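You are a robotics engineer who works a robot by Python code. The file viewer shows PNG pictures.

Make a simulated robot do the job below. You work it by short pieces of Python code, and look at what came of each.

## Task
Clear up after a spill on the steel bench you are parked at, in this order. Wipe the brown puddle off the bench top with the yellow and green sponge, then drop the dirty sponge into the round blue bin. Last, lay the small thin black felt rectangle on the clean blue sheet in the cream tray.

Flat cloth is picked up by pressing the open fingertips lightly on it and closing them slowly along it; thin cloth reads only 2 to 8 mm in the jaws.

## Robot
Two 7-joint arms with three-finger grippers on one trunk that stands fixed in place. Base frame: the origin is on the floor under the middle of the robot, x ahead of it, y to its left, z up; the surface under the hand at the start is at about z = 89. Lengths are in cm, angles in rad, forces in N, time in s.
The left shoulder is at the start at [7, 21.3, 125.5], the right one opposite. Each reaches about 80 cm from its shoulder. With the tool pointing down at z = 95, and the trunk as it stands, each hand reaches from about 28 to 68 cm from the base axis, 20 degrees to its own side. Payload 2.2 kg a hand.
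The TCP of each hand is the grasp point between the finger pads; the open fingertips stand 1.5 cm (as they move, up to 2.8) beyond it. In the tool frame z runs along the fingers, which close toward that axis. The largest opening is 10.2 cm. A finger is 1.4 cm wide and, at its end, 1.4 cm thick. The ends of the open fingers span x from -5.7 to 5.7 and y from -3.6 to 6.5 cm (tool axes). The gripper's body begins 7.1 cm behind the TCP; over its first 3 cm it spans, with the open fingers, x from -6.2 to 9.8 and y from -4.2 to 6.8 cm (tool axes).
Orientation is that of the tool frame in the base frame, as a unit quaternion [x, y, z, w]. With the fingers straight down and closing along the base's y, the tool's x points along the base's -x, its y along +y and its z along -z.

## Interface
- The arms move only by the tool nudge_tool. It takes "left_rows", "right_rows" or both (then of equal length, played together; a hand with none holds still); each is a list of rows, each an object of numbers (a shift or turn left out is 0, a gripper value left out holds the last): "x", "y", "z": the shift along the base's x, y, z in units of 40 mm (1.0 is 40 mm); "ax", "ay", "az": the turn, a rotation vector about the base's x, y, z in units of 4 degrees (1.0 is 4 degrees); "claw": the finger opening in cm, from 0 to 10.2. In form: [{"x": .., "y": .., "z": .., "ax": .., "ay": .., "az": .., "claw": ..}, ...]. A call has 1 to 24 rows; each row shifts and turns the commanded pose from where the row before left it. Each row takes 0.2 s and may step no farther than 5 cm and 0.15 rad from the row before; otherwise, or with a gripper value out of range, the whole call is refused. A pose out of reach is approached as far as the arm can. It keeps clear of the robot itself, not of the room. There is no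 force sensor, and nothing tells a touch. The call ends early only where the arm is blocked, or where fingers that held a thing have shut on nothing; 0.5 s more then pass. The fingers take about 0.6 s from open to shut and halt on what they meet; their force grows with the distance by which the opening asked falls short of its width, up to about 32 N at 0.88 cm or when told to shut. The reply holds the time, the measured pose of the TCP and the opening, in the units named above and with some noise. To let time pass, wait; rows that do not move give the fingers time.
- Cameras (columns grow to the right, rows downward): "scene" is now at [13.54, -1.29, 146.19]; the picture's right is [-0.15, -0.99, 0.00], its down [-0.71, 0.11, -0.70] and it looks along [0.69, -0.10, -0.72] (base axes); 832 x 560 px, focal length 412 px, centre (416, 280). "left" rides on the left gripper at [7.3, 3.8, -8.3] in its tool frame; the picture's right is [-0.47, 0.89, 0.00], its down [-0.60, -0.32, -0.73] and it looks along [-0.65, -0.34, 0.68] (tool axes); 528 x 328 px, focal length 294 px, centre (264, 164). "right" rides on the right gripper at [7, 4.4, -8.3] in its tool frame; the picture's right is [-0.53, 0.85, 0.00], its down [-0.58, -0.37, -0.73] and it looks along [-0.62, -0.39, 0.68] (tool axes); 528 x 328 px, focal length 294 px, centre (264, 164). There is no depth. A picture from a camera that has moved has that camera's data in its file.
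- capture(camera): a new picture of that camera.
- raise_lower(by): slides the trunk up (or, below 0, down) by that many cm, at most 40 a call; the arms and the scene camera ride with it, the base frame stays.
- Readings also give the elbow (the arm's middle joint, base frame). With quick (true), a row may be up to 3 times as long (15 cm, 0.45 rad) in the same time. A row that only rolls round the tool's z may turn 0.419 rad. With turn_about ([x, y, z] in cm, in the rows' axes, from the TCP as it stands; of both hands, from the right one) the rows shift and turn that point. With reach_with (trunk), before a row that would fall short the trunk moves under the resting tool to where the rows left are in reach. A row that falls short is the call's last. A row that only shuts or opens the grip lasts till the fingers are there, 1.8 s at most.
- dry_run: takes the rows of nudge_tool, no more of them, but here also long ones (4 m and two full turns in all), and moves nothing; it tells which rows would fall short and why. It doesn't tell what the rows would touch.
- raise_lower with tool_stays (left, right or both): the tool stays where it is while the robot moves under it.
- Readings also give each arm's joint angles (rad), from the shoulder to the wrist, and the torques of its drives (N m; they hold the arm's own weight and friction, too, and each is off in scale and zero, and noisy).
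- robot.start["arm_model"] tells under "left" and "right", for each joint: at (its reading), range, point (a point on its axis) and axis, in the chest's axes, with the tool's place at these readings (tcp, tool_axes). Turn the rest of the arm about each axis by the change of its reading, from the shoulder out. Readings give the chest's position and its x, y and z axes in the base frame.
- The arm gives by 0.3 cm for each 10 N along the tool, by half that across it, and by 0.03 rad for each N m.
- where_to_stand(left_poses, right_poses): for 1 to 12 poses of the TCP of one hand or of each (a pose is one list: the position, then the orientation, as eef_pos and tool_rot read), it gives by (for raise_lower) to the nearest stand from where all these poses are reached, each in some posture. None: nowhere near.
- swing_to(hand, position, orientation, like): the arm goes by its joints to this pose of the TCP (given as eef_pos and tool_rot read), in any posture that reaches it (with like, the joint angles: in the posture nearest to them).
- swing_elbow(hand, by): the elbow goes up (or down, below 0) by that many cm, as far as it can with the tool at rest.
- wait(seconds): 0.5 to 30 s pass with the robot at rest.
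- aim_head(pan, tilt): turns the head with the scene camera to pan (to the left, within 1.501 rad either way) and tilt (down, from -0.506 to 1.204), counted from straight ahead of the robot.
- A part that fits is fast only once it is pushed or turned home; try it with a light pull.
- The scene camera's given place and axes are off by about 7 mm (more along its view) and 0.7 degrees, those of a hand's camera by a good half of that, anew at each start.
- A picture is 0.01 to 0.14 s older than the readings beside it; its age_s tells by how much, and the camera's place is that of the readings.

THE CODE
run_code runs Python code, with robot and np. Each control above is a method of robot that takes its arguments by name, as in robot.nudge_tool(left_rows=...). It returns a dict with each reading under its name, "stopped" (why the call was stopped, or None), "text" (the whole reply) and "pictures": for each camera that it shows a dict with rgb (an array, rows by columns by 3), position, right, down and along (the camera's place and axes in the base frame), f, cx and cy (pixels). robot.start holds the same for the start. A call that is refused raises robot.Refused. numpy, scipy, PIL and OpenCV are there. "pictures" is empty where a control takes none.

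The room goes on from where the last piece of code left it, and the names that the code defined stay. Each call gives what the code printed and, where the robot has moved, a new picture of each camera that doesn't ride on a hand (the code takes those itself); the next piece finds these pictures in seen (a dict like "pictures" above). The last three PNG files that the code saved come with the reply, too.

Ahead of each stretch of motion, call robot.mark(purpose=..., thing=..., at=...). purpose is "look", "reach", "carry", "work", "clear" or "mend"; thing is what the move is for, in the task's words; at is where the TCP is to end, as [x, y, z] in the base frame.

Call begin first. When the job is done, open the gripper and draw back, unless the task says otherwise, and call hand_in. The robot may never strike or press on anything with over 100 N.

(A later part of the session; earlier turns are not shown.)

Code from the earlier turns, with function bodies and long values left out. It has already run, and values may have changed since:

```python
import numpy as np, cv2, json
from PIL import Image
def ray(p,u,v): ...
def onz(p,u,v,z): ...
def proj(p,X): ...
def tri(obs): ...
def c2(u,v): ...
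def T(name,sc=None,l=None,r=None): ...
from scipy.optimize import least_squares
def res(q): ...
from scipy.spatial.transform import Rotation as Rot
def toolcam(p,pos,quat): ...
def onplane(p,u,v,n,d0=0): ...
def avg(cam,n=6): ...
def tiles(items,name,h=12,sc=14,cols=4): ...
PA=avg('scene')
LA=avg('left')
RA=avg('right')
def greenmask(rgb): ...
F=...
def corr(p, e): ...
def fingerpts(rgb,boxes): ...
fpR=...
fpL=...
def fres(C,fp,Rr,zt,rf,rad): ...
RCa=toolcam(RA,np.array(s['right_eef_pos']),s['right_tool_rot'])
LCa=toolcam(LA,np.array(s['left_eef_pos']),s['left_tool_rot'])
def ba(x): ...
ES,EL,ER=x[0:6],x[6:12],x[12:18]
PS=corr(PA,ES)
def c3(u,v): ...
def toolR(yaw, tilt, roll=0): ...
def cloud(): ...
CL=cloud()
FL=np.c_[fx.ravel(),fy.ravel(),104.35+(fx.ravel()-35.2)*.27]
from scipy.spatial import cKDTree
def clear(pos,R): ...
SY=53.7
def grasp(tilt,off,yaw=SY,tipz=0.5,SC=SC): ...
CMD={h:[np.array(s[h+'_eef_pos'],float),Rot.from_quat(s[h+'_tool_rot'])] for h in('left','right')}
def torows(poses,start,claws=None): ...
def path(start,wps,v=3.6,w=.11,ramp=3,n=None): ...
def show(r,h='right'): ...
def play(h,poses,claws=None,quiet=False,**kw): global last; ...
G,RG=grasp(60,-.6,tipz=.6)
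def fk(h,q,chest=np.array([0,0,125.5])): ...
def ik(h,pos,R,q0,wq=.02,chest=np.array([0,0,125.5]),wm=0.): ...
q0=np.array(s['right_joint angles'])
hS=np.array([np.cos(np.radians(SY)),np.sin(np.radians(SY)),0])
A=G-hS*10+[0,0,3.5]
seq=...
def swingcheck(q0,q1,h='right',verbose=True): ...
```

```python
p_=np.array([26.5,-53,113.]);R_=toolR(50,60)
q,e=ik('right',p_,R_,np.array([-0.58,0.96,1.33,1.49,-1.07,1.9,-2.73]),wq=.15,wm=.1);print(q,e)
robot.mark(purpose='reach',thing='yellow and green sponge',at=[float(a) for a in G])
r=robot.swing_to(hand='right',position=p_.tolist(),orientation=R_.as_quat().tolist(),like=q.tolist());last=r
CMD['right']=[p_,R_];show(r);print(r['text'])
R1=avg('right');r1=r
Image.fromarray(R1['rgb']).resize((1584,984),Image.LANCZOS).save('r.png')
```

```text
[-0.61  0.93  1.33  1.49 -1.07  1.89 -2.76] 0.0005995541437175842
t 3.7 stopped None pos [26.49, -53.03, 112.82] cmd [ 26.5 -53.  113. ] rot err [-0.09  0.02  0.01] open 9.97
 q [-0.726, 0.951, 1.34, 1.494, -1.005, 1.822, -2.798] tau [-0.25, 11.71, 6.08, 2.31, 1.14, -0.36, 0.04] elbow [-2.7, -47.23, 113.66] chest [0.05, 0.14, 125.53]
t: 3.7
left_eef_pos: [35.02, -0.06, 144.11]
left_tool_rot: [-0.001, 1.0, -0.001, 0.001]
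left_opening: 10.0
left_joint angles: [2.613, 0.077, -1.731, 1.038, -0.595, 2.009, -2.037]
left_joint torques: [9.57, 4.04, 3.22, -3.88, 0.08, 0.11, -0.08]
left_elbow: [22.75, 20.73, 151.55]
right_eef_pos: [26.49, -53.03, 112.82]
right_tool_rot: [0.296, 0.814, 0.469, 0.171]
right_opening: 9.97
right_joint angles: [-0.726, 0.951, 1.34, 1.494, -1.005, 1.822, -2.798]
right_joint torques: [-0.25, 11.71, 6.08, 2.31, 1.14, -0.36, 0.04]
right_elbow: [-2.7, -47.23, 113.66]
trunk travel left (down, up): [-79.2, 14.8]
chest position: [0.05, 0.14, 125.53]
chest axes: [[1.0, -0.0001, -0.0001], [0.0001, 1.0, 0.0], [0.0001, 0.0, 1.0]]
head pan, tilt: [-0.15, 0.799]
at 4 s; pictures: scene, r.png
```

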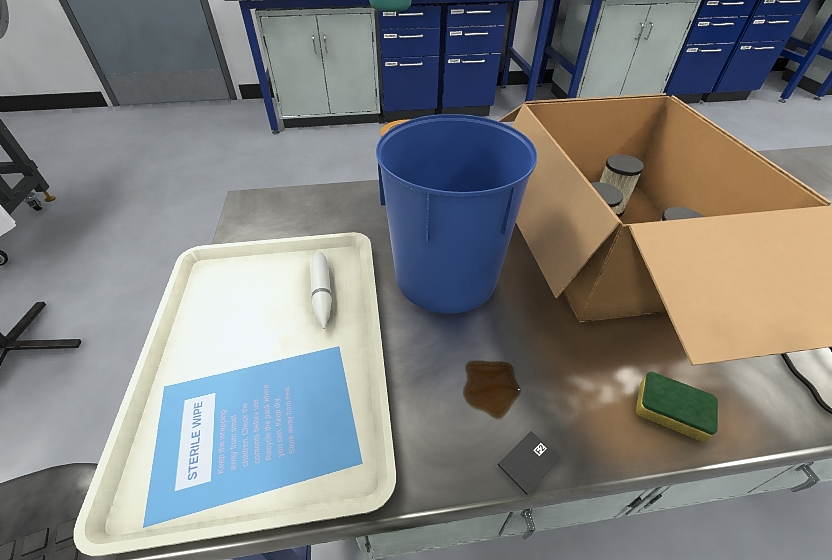

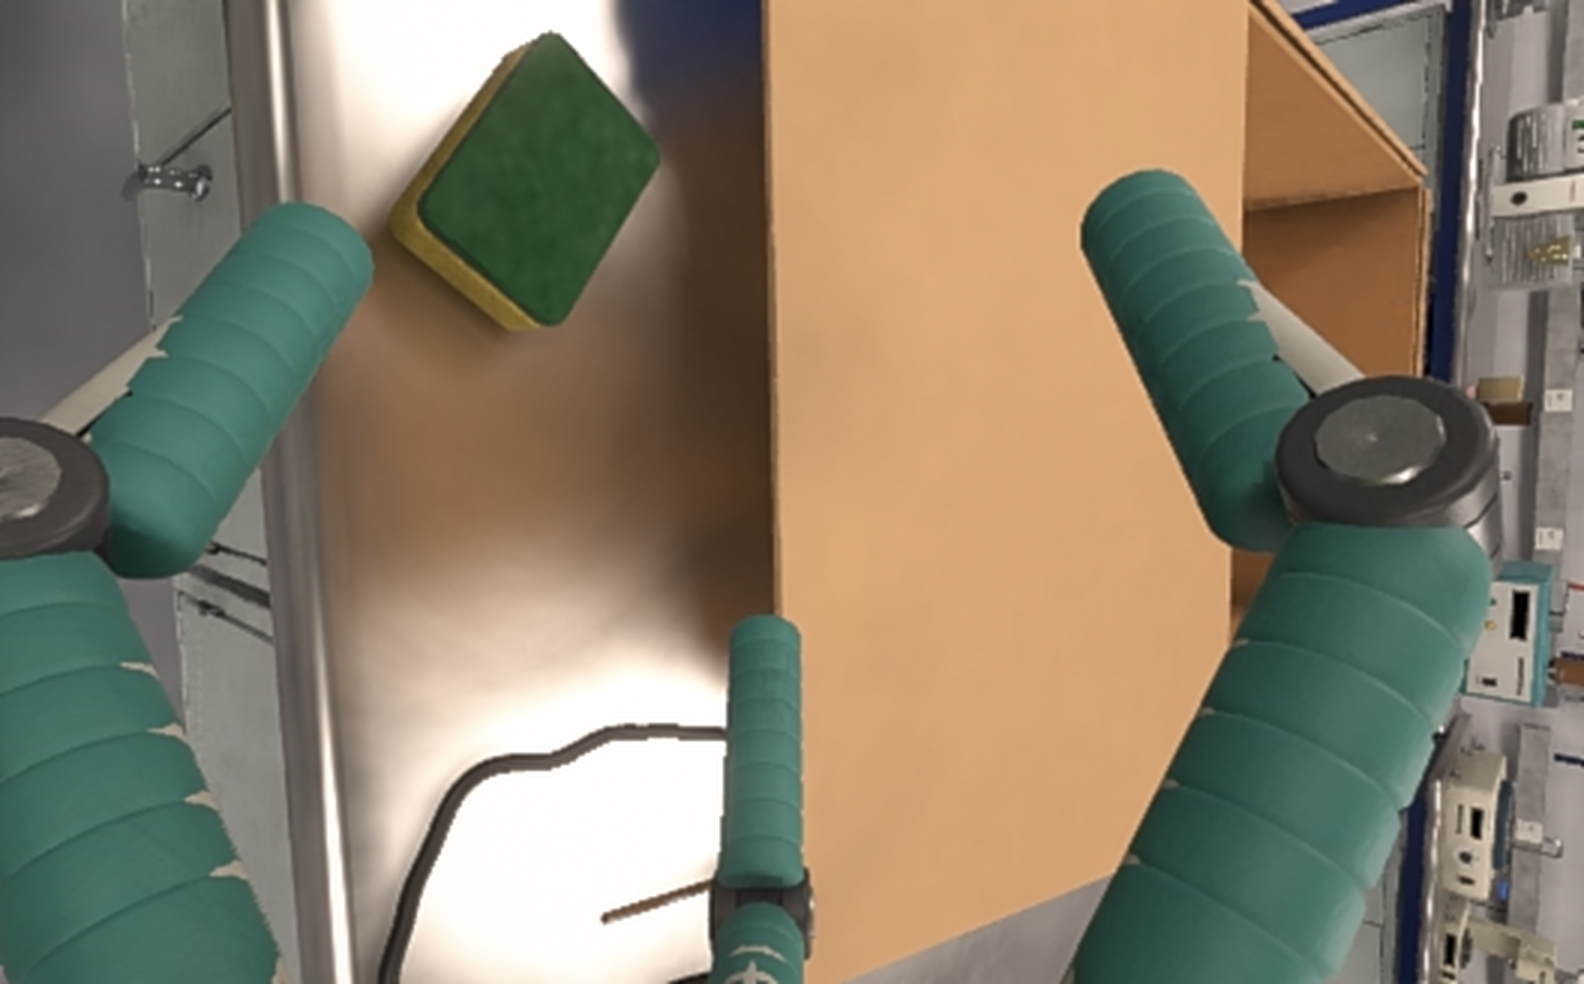

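```python
print(toolcam(R1,np.array(r1['right_eef_pos']),r1['right_tool_rot']))
for nm,C in (('raw',R1),('corr',corr(R1,ER))):
    print(nm,'flap edge',[onz(C,u/3,v/3,104.6) for u,v in[(767,10),(778,600)]])
    for a,b in zip([(277,145),(982,408),(978,815),(232,495)],[(667,153),(556,337),(412,212),(550,22)]):
        print(tri([(PS,*c3(*a)),(C,b[0]/3,b[1]/3)]))
    print('cable',[onz(C,u/3,v/3,89.3) for u,v in[(630,732),(490,767),(395,950)]])
```

```text
{'position': array([ 7.05,  4.66, -8.3 ]), 'right': array([-0.53,  0.85, -0.  ]), 'down': array([-0.57, -0.37, -0.73]), 'along': array([-0.62, -0.39,  0.68]), 'f': 293.6, 'cx': 264.0, 'cy': 164.0}
raw flap edge [array([ 34.98, -42.1 , 104.6 ]), array([ 34.92, -57.45, 104.6 ])]
(array([ 42.42, -41.51,  91.3 ]), [array([ 0. , -0.6]), array([-0.7, -0.2])])
(array([ 36.81, -49.38,  91.18]), [array([-0. , -0.4]), array([-0.5, -0.1])])
(array([ 31.43, -45.46,  91.1 ]), [array([-0.3, -1.2]), array([-1.7, -0.3])])
(array([ 37.13, -37.79,  91.24]), [array([-0. , -0.3]), array([-0.4, -0.2])])
cable [array([ 40.96, -66.65,  89.3 ]), array([ 34.21, -66.11,  89.3 ]), array([ 30.15, -71.75,  89.3 ])]
corr flap edge [array([ 36.06, -41.38, 104.6 ]), array([ 35.99, -57.12, 104.6 ])]
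(array([ 42.32, -41.12,  92.07]), [array([ 0. , -2.5]), array([-2.9, -0.8])])
(array([ 36.8 , -48.88,  91.96]), [array([-0.3, -2.5]), array([-3.2, -0.6])])
(array([ 31.54, -45.03,  91.8 ]), [array([-1. , -3.7]), array([-5.2, -0.9])])
(array([ 37.14, -37.45,  91.96]), [array([-0.3, -2.5]), array([-3.2, -0.9])])
cable [array([ 41.82, -66.28,  89.3 ]), array([ 35.02, -65.77,  89.3 ]), array([ 30.94, -71.49,  89.3 ])]
at 4 s; pictures: none, as the robot has not moved
```

```python
r=robot.raise_lower(by=-12);last=r
CMD['right'][0]=CMD['right'][0]-[0,0,12];CMD['left'][0]=CMD['left'][0]-[0,0,12];show(r)
R2=avg('right');r2=r;P2=avg('scene');L2=avg('left')
print(toolcam(R2,np.array(r2['right_eef_pos']),r2['right_tool_rot'])['position'],P2['position'],P2['along'])
Image.fromarray(R2['rgb']).resize((1584,984),Image.LANCZOS).save('r.png')
Image.fromarray(P2['rgb']).resize((1664,1120),Image.LANCZOS).save('b.png')
```

```text
t 5.8 stopped None pos [26.45, -52.95, 101.18] cmd [ 26.5 -53.  101. ] rot err [-0.02 -0.06  0.12] open 9.97
 q [-0.733, 0.953, 1.346, 1.496, -1.002, 1.822, -2.798] tau [0.33, 10.57, 5.4, 2.46, 1.07, -0.55, -0.01] elbow [-2.68, -47.51, 101.82] chest [-0.04, 0.08, 113.45]
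[ 7.09  4.49 -8.17] [ 13.52  -1.26 134.22] [ 0.69 -0.1  -0.72]
at 6 s; pictures: scene, r.png, b.png
```

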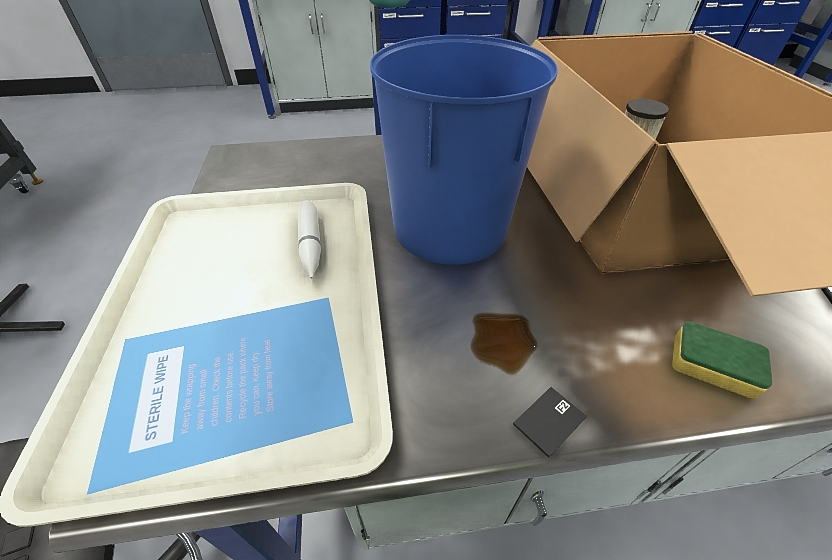

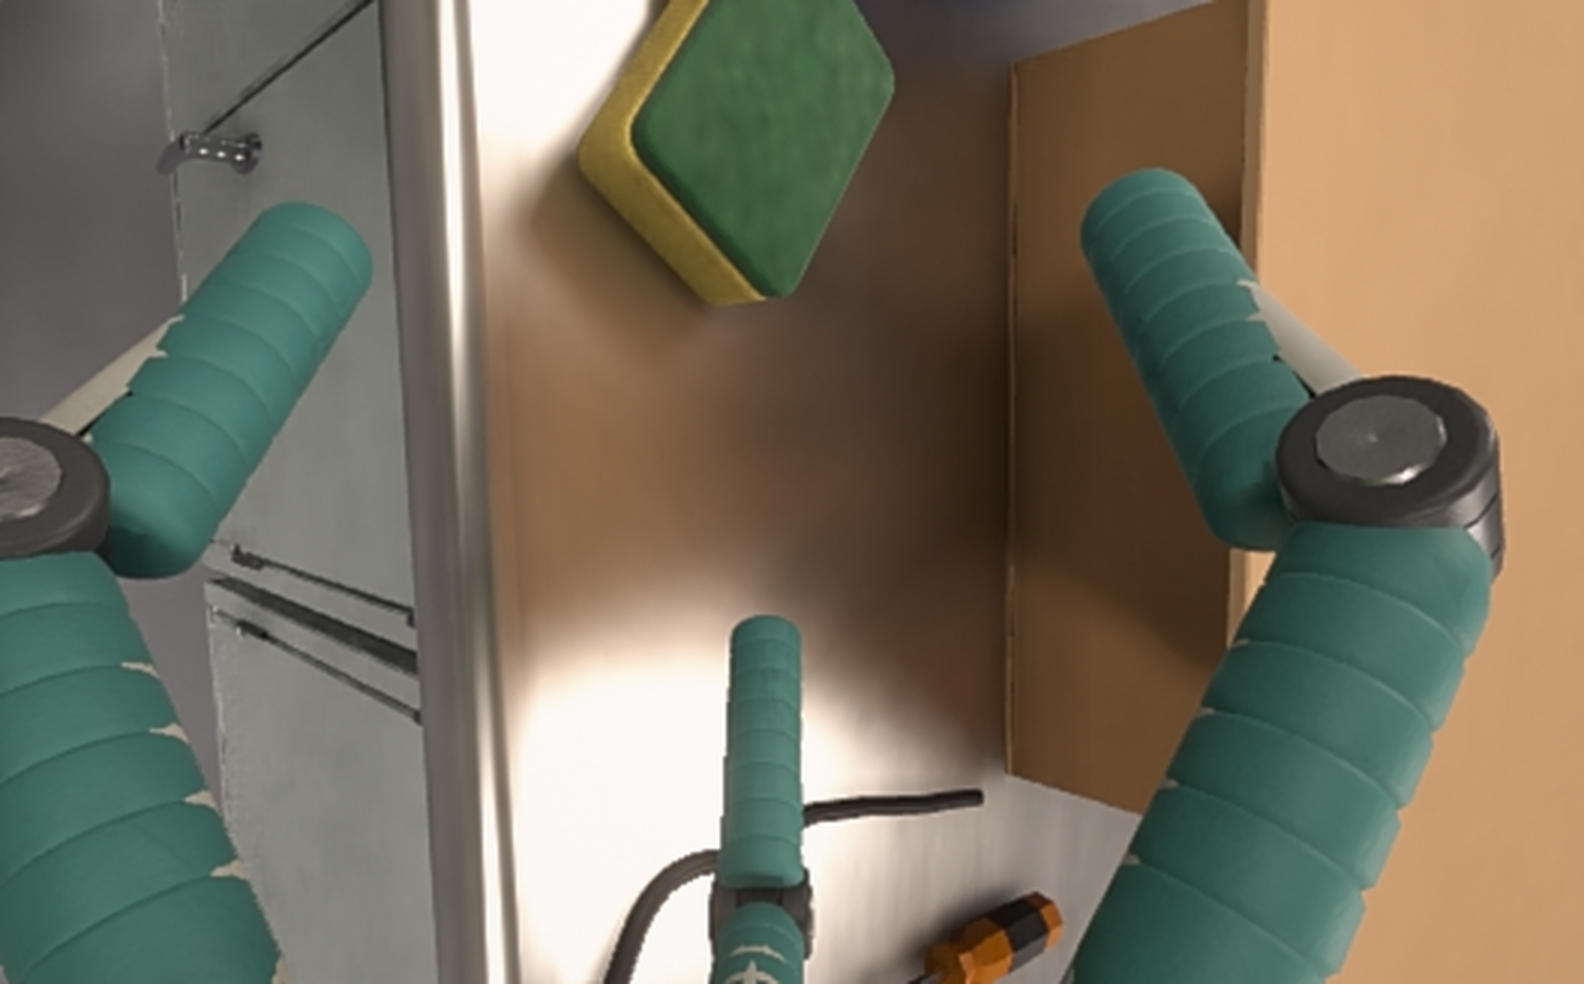

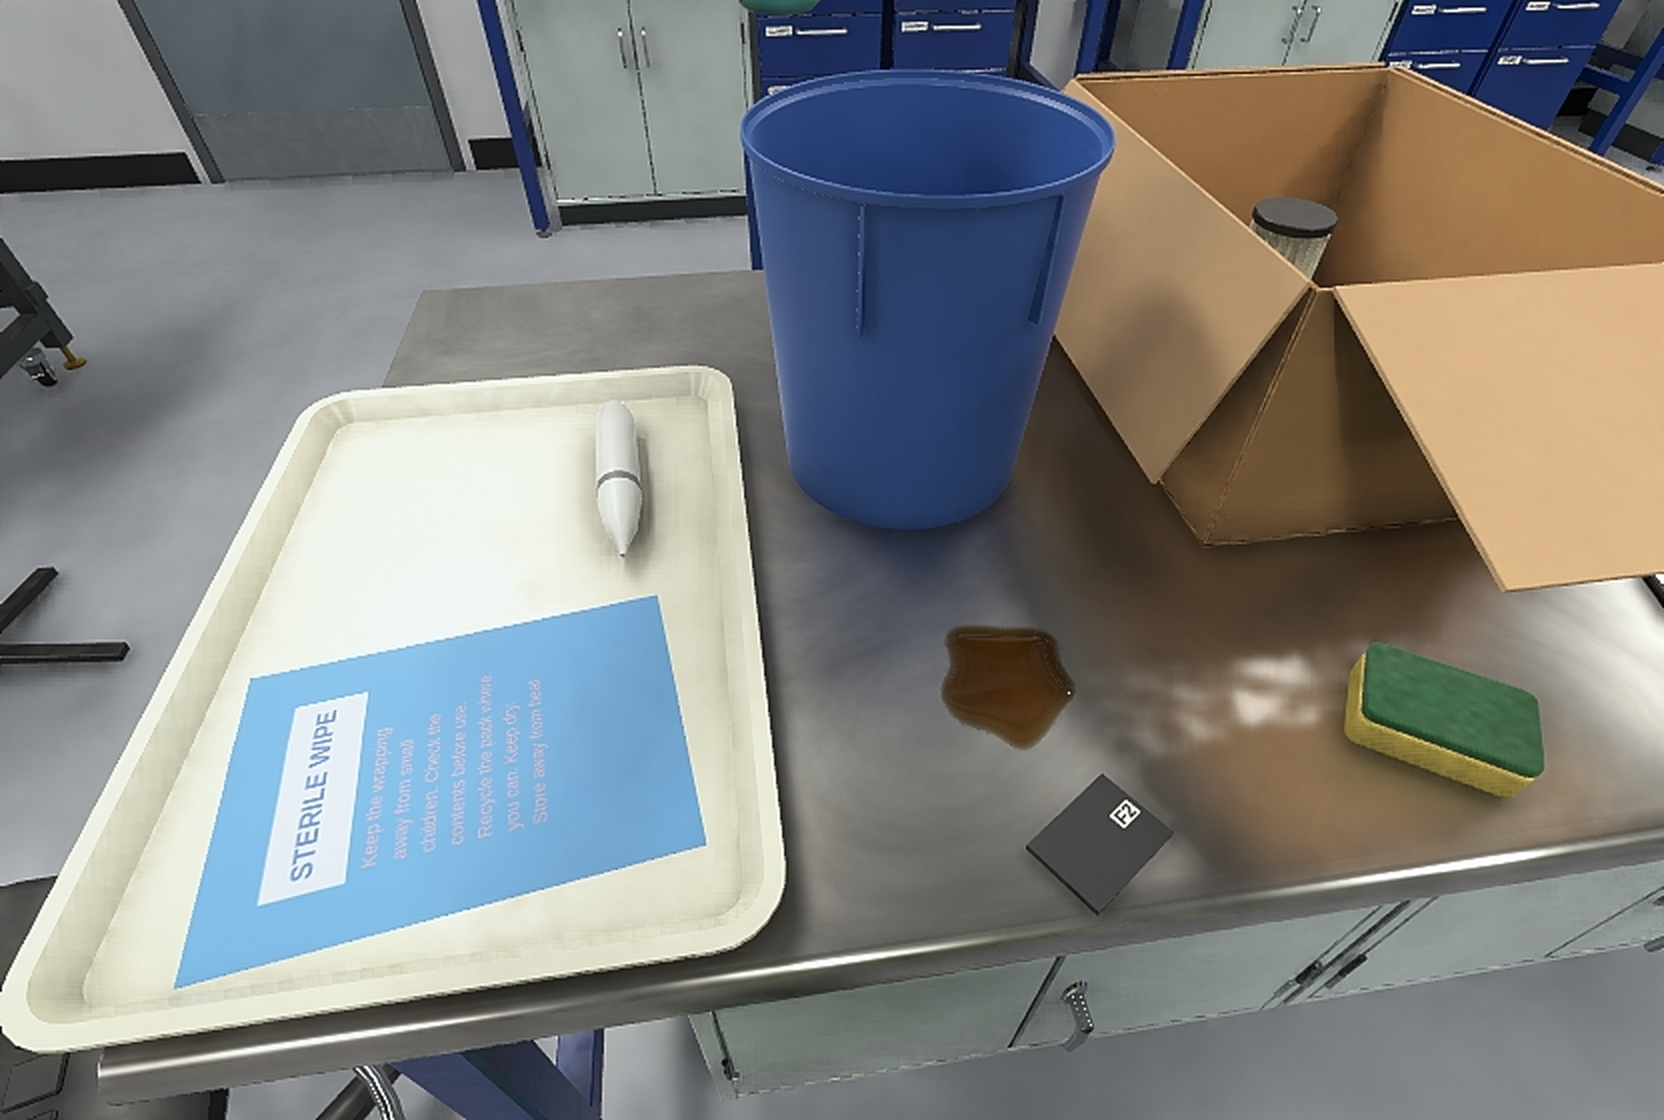

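```python
def spongemask(rgb):
    hsv=cv2.cvtColor(rgb,cv2.COLOR_RGB2HSV_FULL).astype(float);H=hsv[...,0]*360/256;S=hsv[...,1]/255
    return (H>39)&(H<152)&(S>.27)&(hsv[...,2]>20)
def spongecontour(p,cen,k=4):
    big=cv2.resize(p['rgb'],None,fx=k,fy=k,interpolation=cv2.INTER_CUBIC)
    m=spongemask(big).astype(np.uint8);m=cv2.morphologyEx(m,cv2.MORPH_CLOSE,np.ones((7,7),np.uint8));m=cv2.morphologyEx(m,cv2.MORPH_OPEN,np.ones((7,7),np.uint8))
    cs,_=cv2.findContours(m,cv2.RETR_EXTERNAL,cv2.CHAIN_APPROX_NONE);uv=proj(p,cen)*k
    c=max(cs,key=lambda c:cv2.pointPolygonTest(c,(float(uv[0]),float(uv[1])),True))[:,0]
    pts=(c+.5)/k;pts=pts[pts[:,1]>2];pts=pts[::max(1,len(pts)//50)]
    x0,y0=np.maximum(c.min(0)-30,0);x1,y1=c.max(0)+30
    for q in pts: cv2.circle(big,tuple(int(a) for a in q*k),1,(255,0,0),-1)
    return pts,cv2.resize(big[y0:y1,x0:x1],(700,600))
SP={};ims=[]
VW={'S':(PA,0),'S2':(P2,0),'L':(LA,1),'L2':(L2,1),'R':(RA,2),'R1':(R1,2),'R2':(R2,2)}
for n in('S','S2','R1','R2'):
    SP[n],im=spongecontour(VW[n][0],[36.8,-43.2,91]);ims.append(im)
Image.fromarray(np.vstack([np.hstack(ims[:2]),np.hstack(ims[2:])])).save('a.png')
F['flap']['S2']=(752.5,294.7);F['boxbot']['S2']=(602.5,273);F['boxbot']['R2']=(337,21.5);F['sheet']['S2']=(328.7,297.7);F['pen']['S2']=(311.3,277.3);F['side']['S2']=(577.5,241.5)
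F['sh2']={'S':(164.5,386.5),'S2':(125.3,339.3)};F['sh3']={'S':(362.6,463.3),'S2':(353.3,422.6)};F['sh4']={'S':(143,527.2),'S2':(87,494.3)}
F['f1']={'S':(531.4,431),'S2':(551.3,386.7)};F['f2']={'S':(560.3,458.2),'S2':(586.7,415.7)};F['f3']={'S':(527.5,494.5),'S2':(549,457)};F['f4']={'S':(498,464.5),'S2':(513.2,423.6)}
tiles([(VW[c][0],*uv) for n in F for c,uv in F[n].items() if c in('S2','R2') or n[:2] in('sh','f1','f2','f3','f4')],'b.png',h=9,sc=14,cols=6)
```

```text
at 6 s; pictures: a.png, b.png
```

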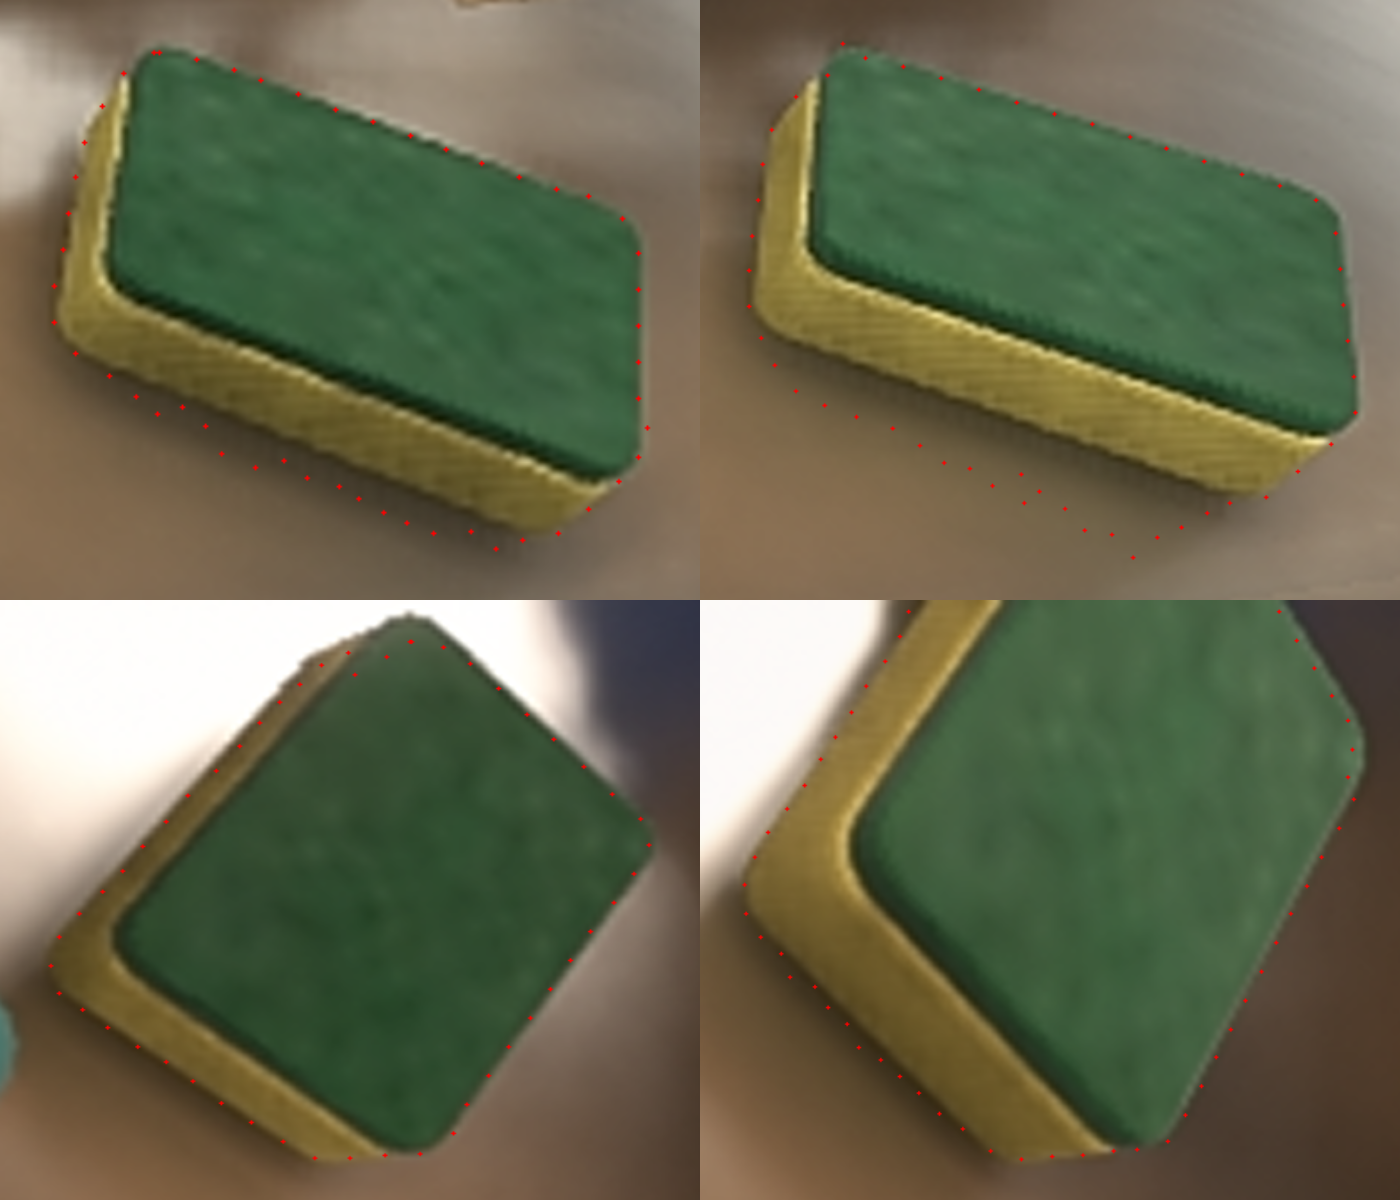

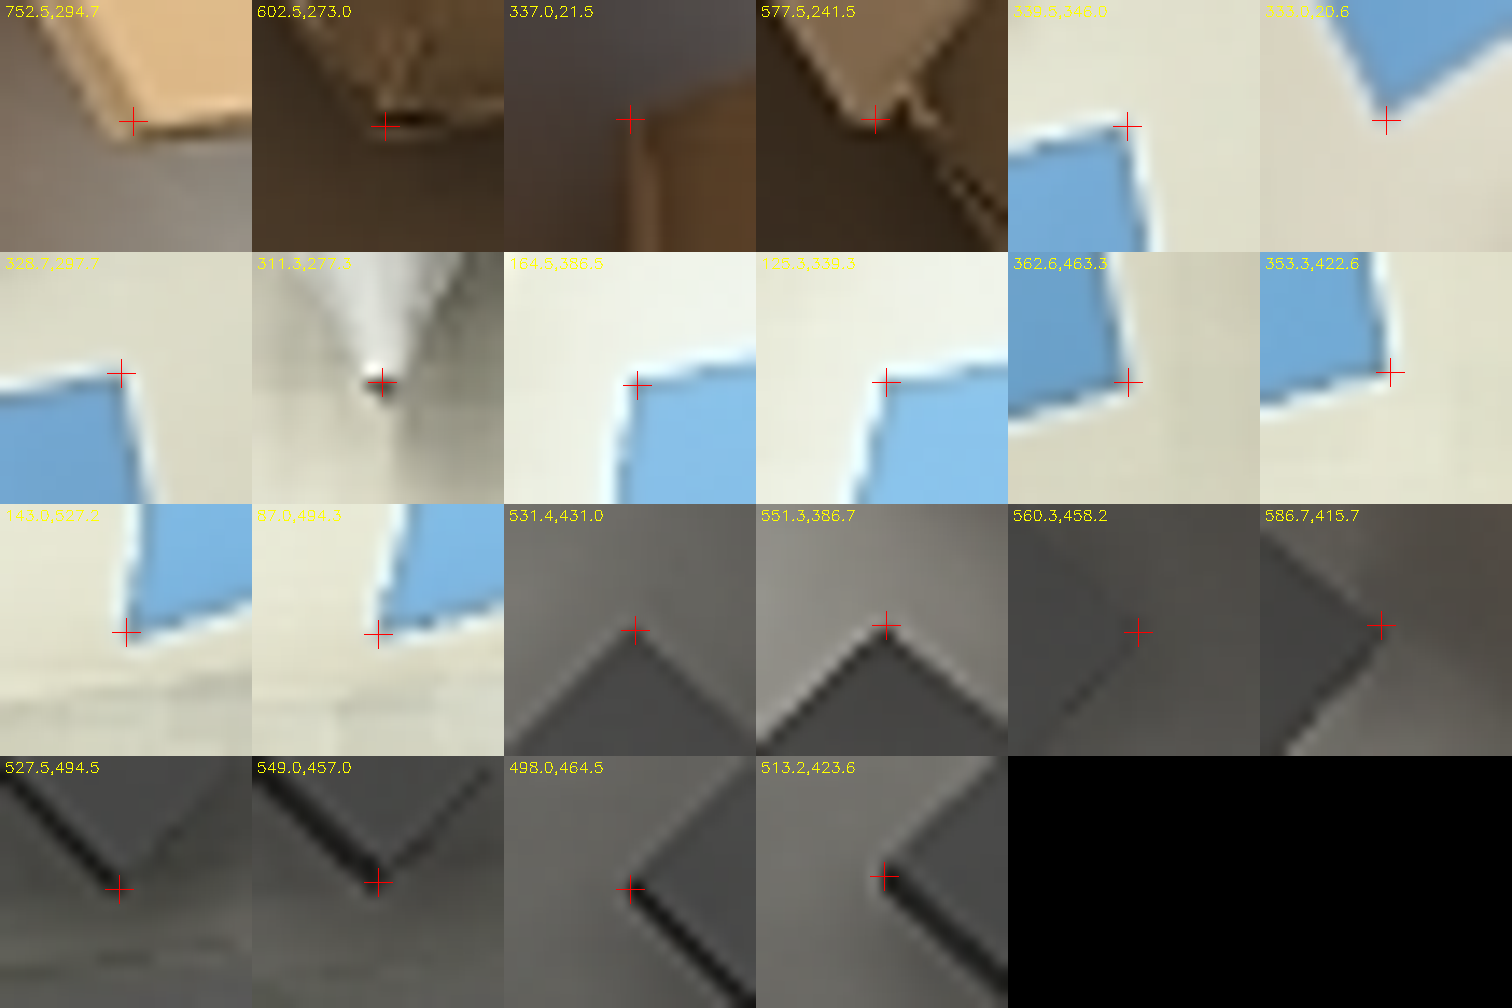

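```python
from scipy.ndimage import map_coordinates, gaussian_filter
def spongepts(sp):
    cx,cy,zb,yaw,Ln,W,Hh,rc=sp;P=[]
    for (sx,sy,a0) in((1,1,0),(-1,1,90),(-1,-1,180),(1,-1,270)):
        for a in np.radians(a0+np.linspace(0,90,7)):
            for z,ins in((0.05,0.03),(Hh-.6,0),(Hh,.1)):
                P.append((sx*(Ln/2-rc)+(rc-ins)*np.cos(a),sy*(W/2-rc)+(rc-ins)*np.sin(a),z))
    return Rot.from_euler('z',yaw,degrees=True).apply(P)+[cx,cy,zb]
def projN(p,X):
    r=X-p['position'];zz=r@p['along'];return np.c_[p['cx']+p['f']*(r@p['right'])/zz,p['cy']+p['f']*(r@p['down'])/zz]
from scipy.spatial import ConvexHull
def hulld(uv,pts):
    eq=ConvexHull(uv).equations;return (pts@eq[:,:2].T+eq[:,2]).max(1)
def snap(p,uv,rng_=4,n=60):
    H=uv[ConvexHull(uv).vertices];H2=np.vstack([H,H[:1]]);L=np.r_[0,np.cumsum(np.linalg.norm(np.diff(H2,axis=0),axis=1))];out=[]
    im=gaussian_filter(np.log(p['rgb'].astype(float)+60),(.6,.6,0))
    for t in np.linspace(0,L[-1],n,endpoint=False):
        i=np.searchsorted(L,t,'right')-1;d=(H2[i+1]-H2[i])/(L[i+1]-L[i]);q=H2[i]+d*(t-L[i]);nn=np.array([d[1],-d[0]])
        if q[1]<5 or q[1]>im.shape[0]-5: continue
        ss=np.arange(-rng_,rng_+.01,.1);Q=q+ss[:,None]*nn
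        g=np.zeros(len(ss))
        for c in range(3): g+=(map_coordinates(im[...,c],[Q[:,1]-.5+.6*nn[1],Q[:,0]-.5+.6*nn[0]],order=1,mode='nearest')-map_coordinates(im[...,c],[Q[:,1]-.5-.6*nn[1],Q[:,0]-.5-.6*nn[0]],order=1,mode='nearest'))**2
        k=g.argmax()
        if 0<k<len(ss)-1: out.append(Q[k])
    return np.array(out)
sp0=np.array([36.9,-43.5,88.3,53.7,9.6,6.7,2.9,.8])
for n in SP:
    # per-view fit, then snap
    C=VW[n][0];q=sp0.copy();pts=SP[n]
    for it in range(4):
        if it or n in('S','S2'): pts=snap(C,projN(C,spongepts(q)),4 if it<2 else 2)
        q=least_squares(lambda q:np.r_[hulld(projN(C,spongepts(q)),pts),(q-sp0)/[1,1,.5,3,.5,.5,.5,.2]],q,loss='soft_l1',f_scale=.5).x
    SP[n]=pts;print(n,q,len(pts),np.std(hulld(projN(C,spongepts(q)),pts)))
F['f3']={'S':(527.7,493.6),'S2':(549.4,456.2)};F['f4']={'S':(498.2,463.8),'S2':(513.6,422.4)}
names=list(F);vn=list(VW)
RCa['position']=np.array([7.02,4.5,-8.28]);LCa['position']=np.array([7.35,3.85,-8.3])
def ba2(x,wf=1):
    E=x[:18].reshape(3,6);zt,rf,rad,Rr=x[18:22];sp=x[22:30];D=x[30:30+3*len(vn)].reshape(-1,3);Xs=dict(zip(names,x[30+3*len(vn):].reshape(-1,3)))
    r=[E[0]/[.5,.5,.8,.009,.009,.009],E[1]/[.3,.3,.4,.005,.005,.005],E[2]/[.3,.3,.4,.005,.005,.005],[(zt-1.58)/.08,(rf-.4)/.2,(rad-.7)/.03,(Rr-5.7)/.05],D.ravel()/.06]
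    r.append(wf*fres(corr(LCa,E[1]),fpL,Rr,zt,rf,rad)/.3);r.append(wf*fres(corr(RCa,E[2]),fpR,Rr,zt,rf,rad)/.3)
    Vc={c:corr(VW[c][0],E[VW[c][1]]+np.r_[D[i],0,0,0]) for i,c in enumerate(vn)}
    for n in names:
        for c,uv in F[n].items(): r.append((proj(Vc[c],Xs[n])-uv)/.5)
    W=spongepts(sp)
    for n in SP: r.append(hulld(projN(Vc[n],W),SP[n])/1.2)
    r.append([(sp[2]-89)/.7,(Xs['boxbot'][2]-sp[2])/.1]+[(Xs[k][2]-sp[2]-.3)/.15 for k in('f1','f2','f3','f4')]+[(Xs[k][2]-Xs['sheet'][2])/.05 for k in('sh2','sh3','sh4')])
    return np.concatenate(r)
x0=np.r_[np.zeros(18),1.58,.4,.7,5.7,sp0,np.zeros(3*len(vn)),np.concatenate([tri([(VW[c][0],*uv) for c,uv in F[n].items()])[0] for n in names])]
for wf in(0,1):
    f=least_squares(ba2,x0,args=(wf,),x_scale=np.r_[[1,1,1,.02,.02,.02]*3,np.ones(len(x0)-18)],max_nfev=8);x=f.x;print('wf',wf,f.cost)
    for i in range(3): print(x[6*i:6*i+3],np.degrees(x[6*i+3:6*i+6]))
    print(x[18:22],'sponge',x[22:30]);print(dict(zip(names,x[30+3*len(vn):].reshape(-1,3))))
```

```text
S [ 36.62 -43.59  88.28  53.77   9.6    6.47   3.07   0.82] 58 0.3129342688332824
S2 [ 36.78 -43.73  88.33  53.98   9.66   6.5    3.05   0.84] 59 0.2869666191351351
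R1 [ 37.07 -43.53  88.28  53.78   9.51   6.51   3.09   0.8 ] 60 0.27211025153946095
R2 [ 36.95 -43.41  88.31  54.6    9.54   6.65   3.15   0.84] 42 0.5556725615910572
wf 0 25.332334817073562
[0.19 0.18 0.15] [ 0.29  0.01 -0.31]
[-0.14 -0.09  0.07] [ 0.08 -0.12  0.03]
[ 0.23  0.05 -0.14] [ 0.12 -0.13  0.18]
[1.58 0.4  0.7  5.7 ] sponge [ 36.78 -43.53  88.93  53.94   9.51   6.5    3.02   0.88]
{'flap': array([ 35.41, -37.8 , 104.59]), 'boxbot': array([ 54.66, -37.09,  88.91]), 'side': array([ 55.13, -31.13,  95.69]), 'sheet': array([55.34,  5.09, 89.09]), 'pen': array([58.08,  7.41, 90.86]), 'boxtop': array([ 55.35, -37.52, 109.87]), 'sh2': array([51.59, 31.88, 89.09]), 'sh3': array([35.6 ,  2.32, 89.09]), 'sh4': array([31.85, 29.14, 89.09]), 'f1': array([ 36.62, -21.66,  89.24]), 'f2': array([ 32.42, -24.27,  89.26]), 'f3': array([ 28.71, -18.37,  89.22]), 'f4': array([ 32.89, -15.71,  89.24])}
wf 1 34.50445944986842
[ 0.12 -0.01  0.43] [ 0.35  0.01 -0.46]
[ 0.08 -0.05  0.24] [-0.05 -0.16  0.01]
[ 0.77 -0.16 -0.01] [-0.17 -0.29 -0.02]
[1.54 0.52 0.66 5.71] sponge [ 37.21 -43.5   89.06  54.01   9.49   6.5    3.02   0.88]
{'flap': array([ 35.69, -37.56, 104.85]), 'boxbot': array([ 55.04, -37.07,  88.99]), 'side': array([ 55.35, -30.98,  95.93]), 'sheet': array([55.67,  5.08, 89.09]), 'pen': array([58.42,  7.41, 90.85]), 'boxtop': array([ 55.46, -37.21, 110.16]), 'sh2': array([51.83, 31.8 , 89.09]), 'sh3': array([35.95,  2.28, 89.09]), 'sh4': array([32.13, 29.03, 89.09]), 'f1': array([ 36.98, -21.65,  89.37]), 'f2': array([ 32.8 , -24.26,  89.39]), 'f3': array([ 29.08, -18.38,  89.34]), 'f4': array([ 33.24, -15.71,  89.37])}
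at 6 s; pictures: none, as the robot has not moved
```

```python
ES,EL,ER=x[:18].reshape(3,6);xBA=x.copy();spF=x[22:30].copy()
FL=FL+[.4,-.4,.1];FT=cKDTree(FL)
SY=54.;SC=np.array([37.15,-43.5,89.]);hS=np.array([np.cos(np.radians(SY)),np.sin(np.radians(SY)),0])
G,RG=grasp(60,0,yaw=54,tipz=.7,SC=SC);A=G-hS*8+[0,0,1.6];print(G,A)
ps=path(CMD['right'],[(A,RG),(G-hS*4+[0,0,.5],RG),(G,RG)],v=2.2)
for p_,R_ in ps:
    d=p_-SC;print(p_,np.round(clear(p_,R_)[0],1),round(clear(p_,R_)[2],2),'along',round(d@hS,2),'side',round(np.cross(hS,d)[2],2))
print(robot.dry_run(right_rows=torows(ps,CMD['right']))['text'])
long=[(A,RG),(G,RG),([35,-40,94.5],toolR(52,60)),([37,-30,95],toolR(48,60)),([44,-18,93],toolR(45,60)),([40,-26,93],toolR(45,60)),([49,-12,93],toolR(45,60))]
print(robot.dry_run(right_rows=torows(long,CMD['right']))['text'])
```

```text
[ 37.56 -42.94  93.07] [ 32.85 -49.41  94.67]
[ 26.97 -52.93 100.4 ] 5.7 7.79 along -13.61 side 2.69
[ 27.9  -52.67  99.26] 4.8 6.65 along -12.86 side 2.09
[ 29.25 -52.07  97.74] 3.9 5.13 along -11.58 side 1.35
[ 30.55 -51.26  96.45] 3.7 3.84 along -10.16 side 0.78
[ 31.8  -50.31  95.39] 3.4 2.78 along -8.66 side 0.33
[ 33.01 -49.27  94.58] 2.9 1.97 along -7.11 side -0.04
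[ 34.13 -47.8   93.98] 2.8 1.37 along -5.25 side -0.08
[ 35.24 -46.12  93.56] 2.9 0.95 along -3.24 side 0.0
[ 36.39 -44.54  93.26] 3.2 0.65 along -1.29 side 0.0
[ 37.17 -43.48  93.12] 2.5 0.51 along 0.03 side 0.0
[ 37.56 -42.94  93.07] 2.2 0.46 along 0.69 side 0.0
every row is in reach
every row is in reach
at 6 s; pictures: scene
```

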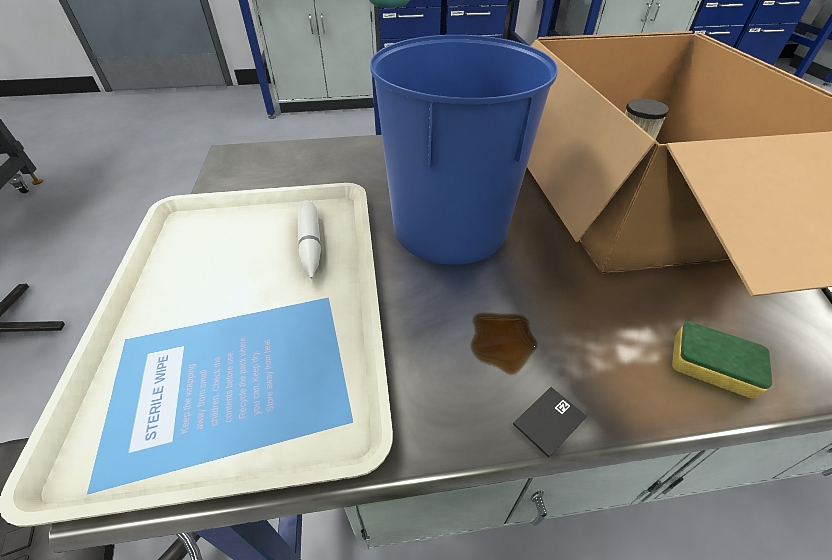

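```python
robot.mark(purpose='reach',thing='yellow and green sponge',at=[float(a) for a in G])
ps=path(CMD['right'],[(A,RG),(G-hS*4+[0,0,.6],RG)],v=2.2,ramp=2)
r=play('right',ps)
def overlay(p,pts,sc,col=(255,0,0),im=None):
    if im is None: im=cv2.resize(p['rgb'],None,fx=sc,fy=sc,interpolation=cv2.INTER_CUBIC)
    for u in projN(p,np.array(pts,float))*sc:
        if np.abs(u).max()<1e4: cv2.circle(im,(int(u[0]),int(u[1])),1,col,-1)
    return im
R3=avg('right',4);P3=avg('scene',4)
Image.fromarray(overlay(corr(R3,ER),spongepts(spF),3)).save('r.png')
im=overlay(corr(P3,ES),CMD['right'][0]+RG.apply(CL[:,:3]),4);Image.fromarray(im[900:2240,2200:]).save('b.png')
```

```text
t 7.9 stopped None pos [35.12, -46.1, 93.83] cmd [ 35.21 -46.18  93.67] rot err [ 0.18  0.29 -0.01] open 9.97
 q [-0.59, 0.983, 0.888, 1.611, -1.037, 1.497, -2.854] tau [2.5, 10.97, 6.91, 2.66, 1.15, -0.5, 0.08] elbow [0.29, -47.84, 99.86] chest [-0.03, -0.01, 113.41]
at 8 s; pictures: scene, r.png, b.png
```

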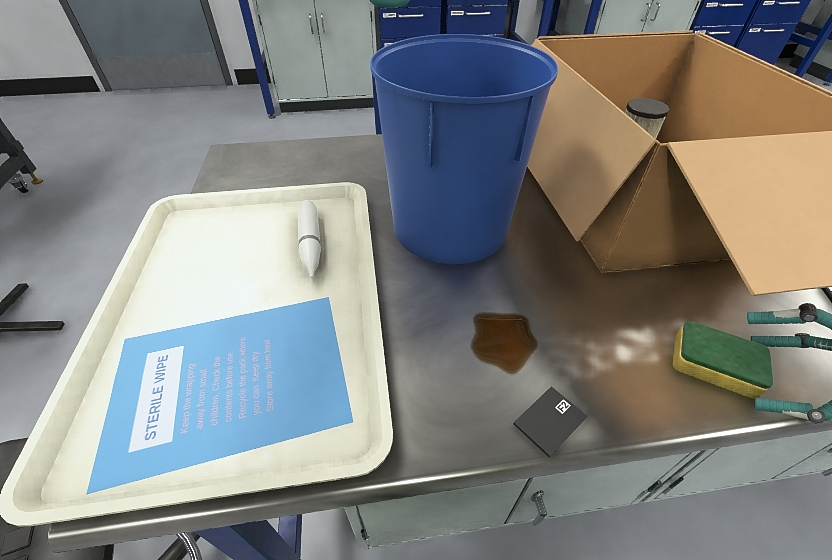

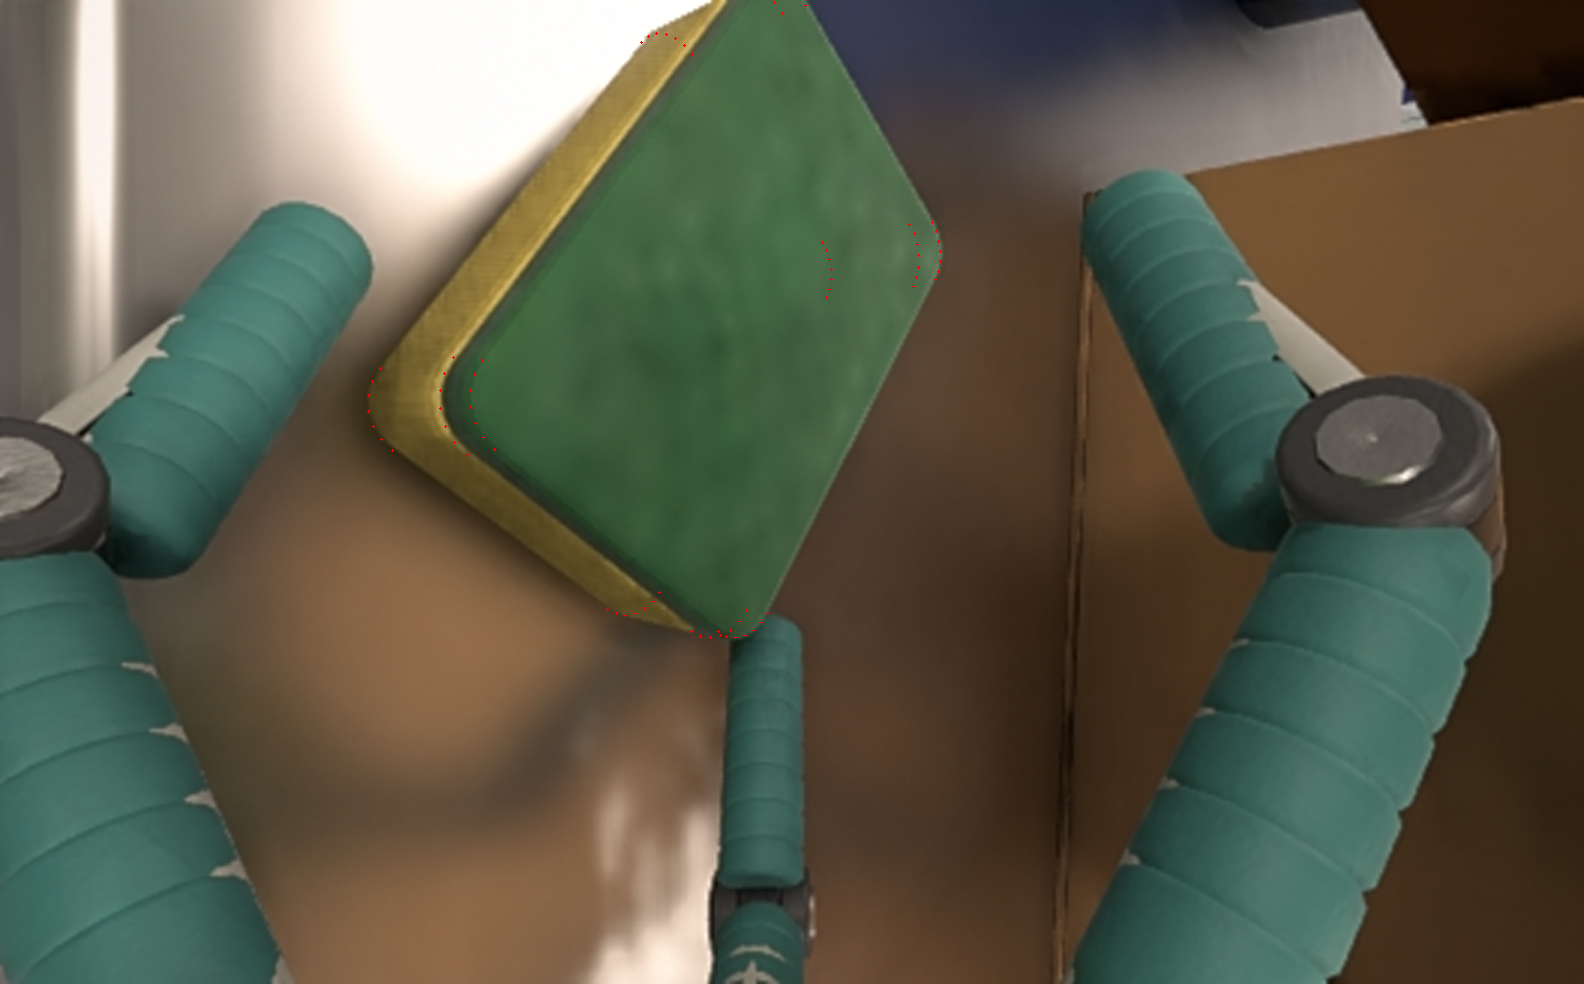

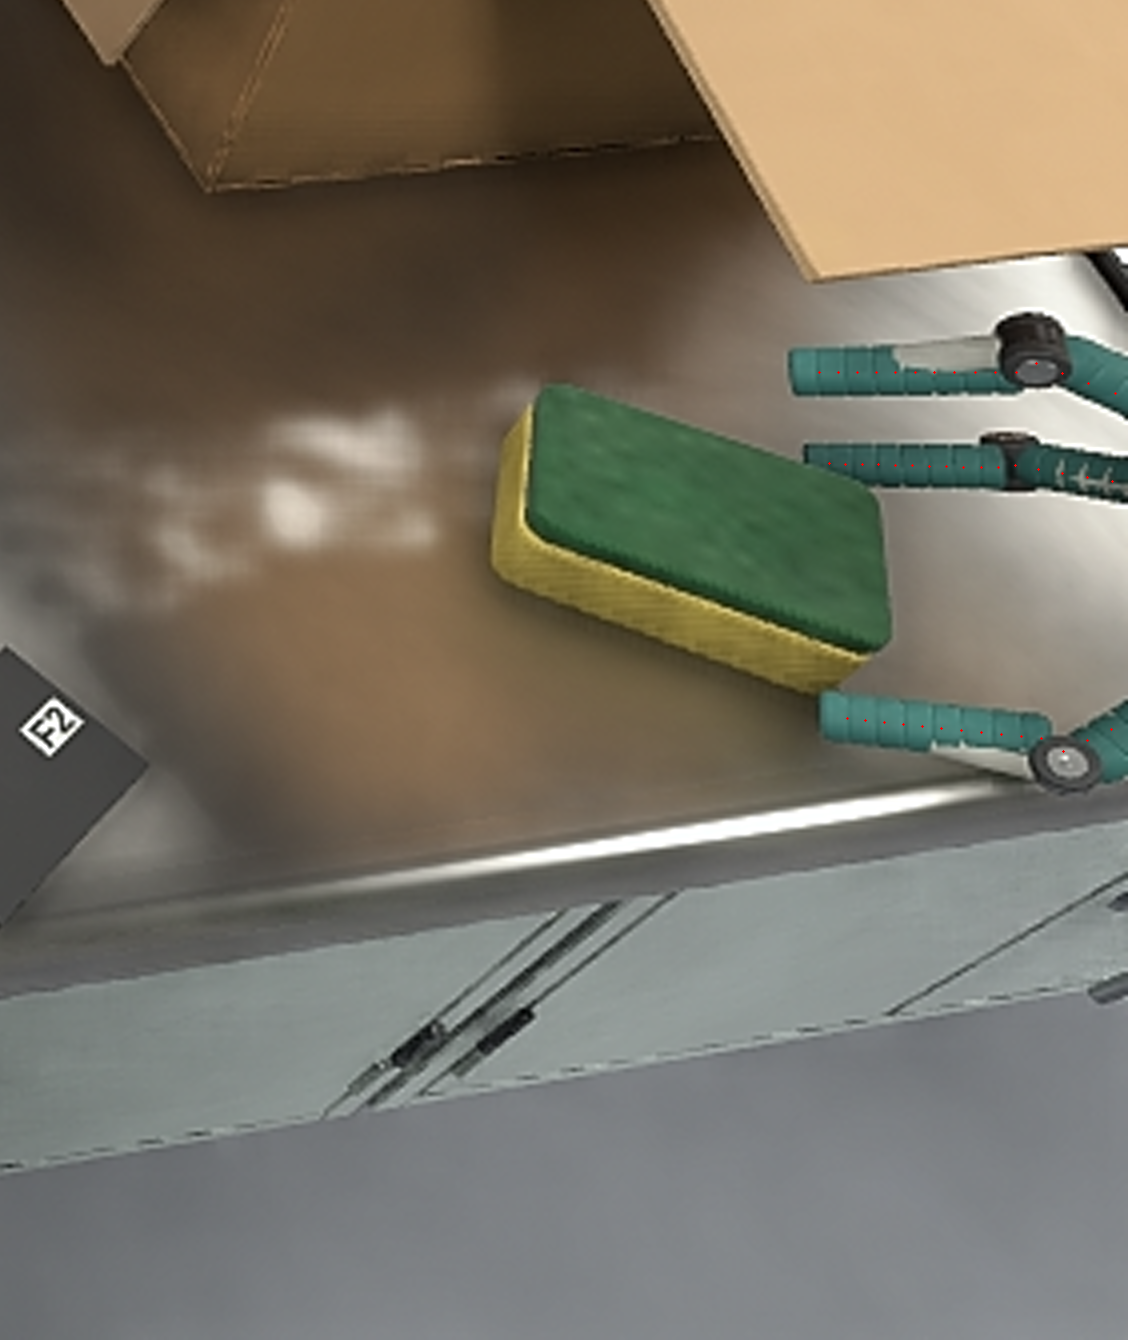

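```python
ps=path(CMD['right'],[(G,RG)],v=1.6,ramp=2);n=len(ps)
r=play('right',ps+[(G,RG)]*3,[None]*n+[8.6,7.6,6.6])
R4=avg('right',4);P4=avg('scene',4);r4=r
Image.fromarray(overlay(corr(R4,ER),spongepts(spF),3)).save('r.png')
im=overlay(corr(P4,ES),spongepts(spF),4);Image.fromarray(im[900:2000,2200:]).save('b.png')
```

```text
t 10.8 stopped None pos [37.45, -43.03, 93.07] cmd [ 37.56 -42.94  93.07] rot err [-0.03 -0.35  0.01] open 6.47
 q [-0.545, 0.984, 0.784, 1.696, -1.065, 1.382, -2.803] tau [3.58, 10.53, 6.43, 2.67, 1.18, -0.49, 0.04] elbow [0.91, -47.69, 99.27] chest [-0.05, -0.01, 113.41]
at 11 s; pictures: scene, r.png, b.png
```

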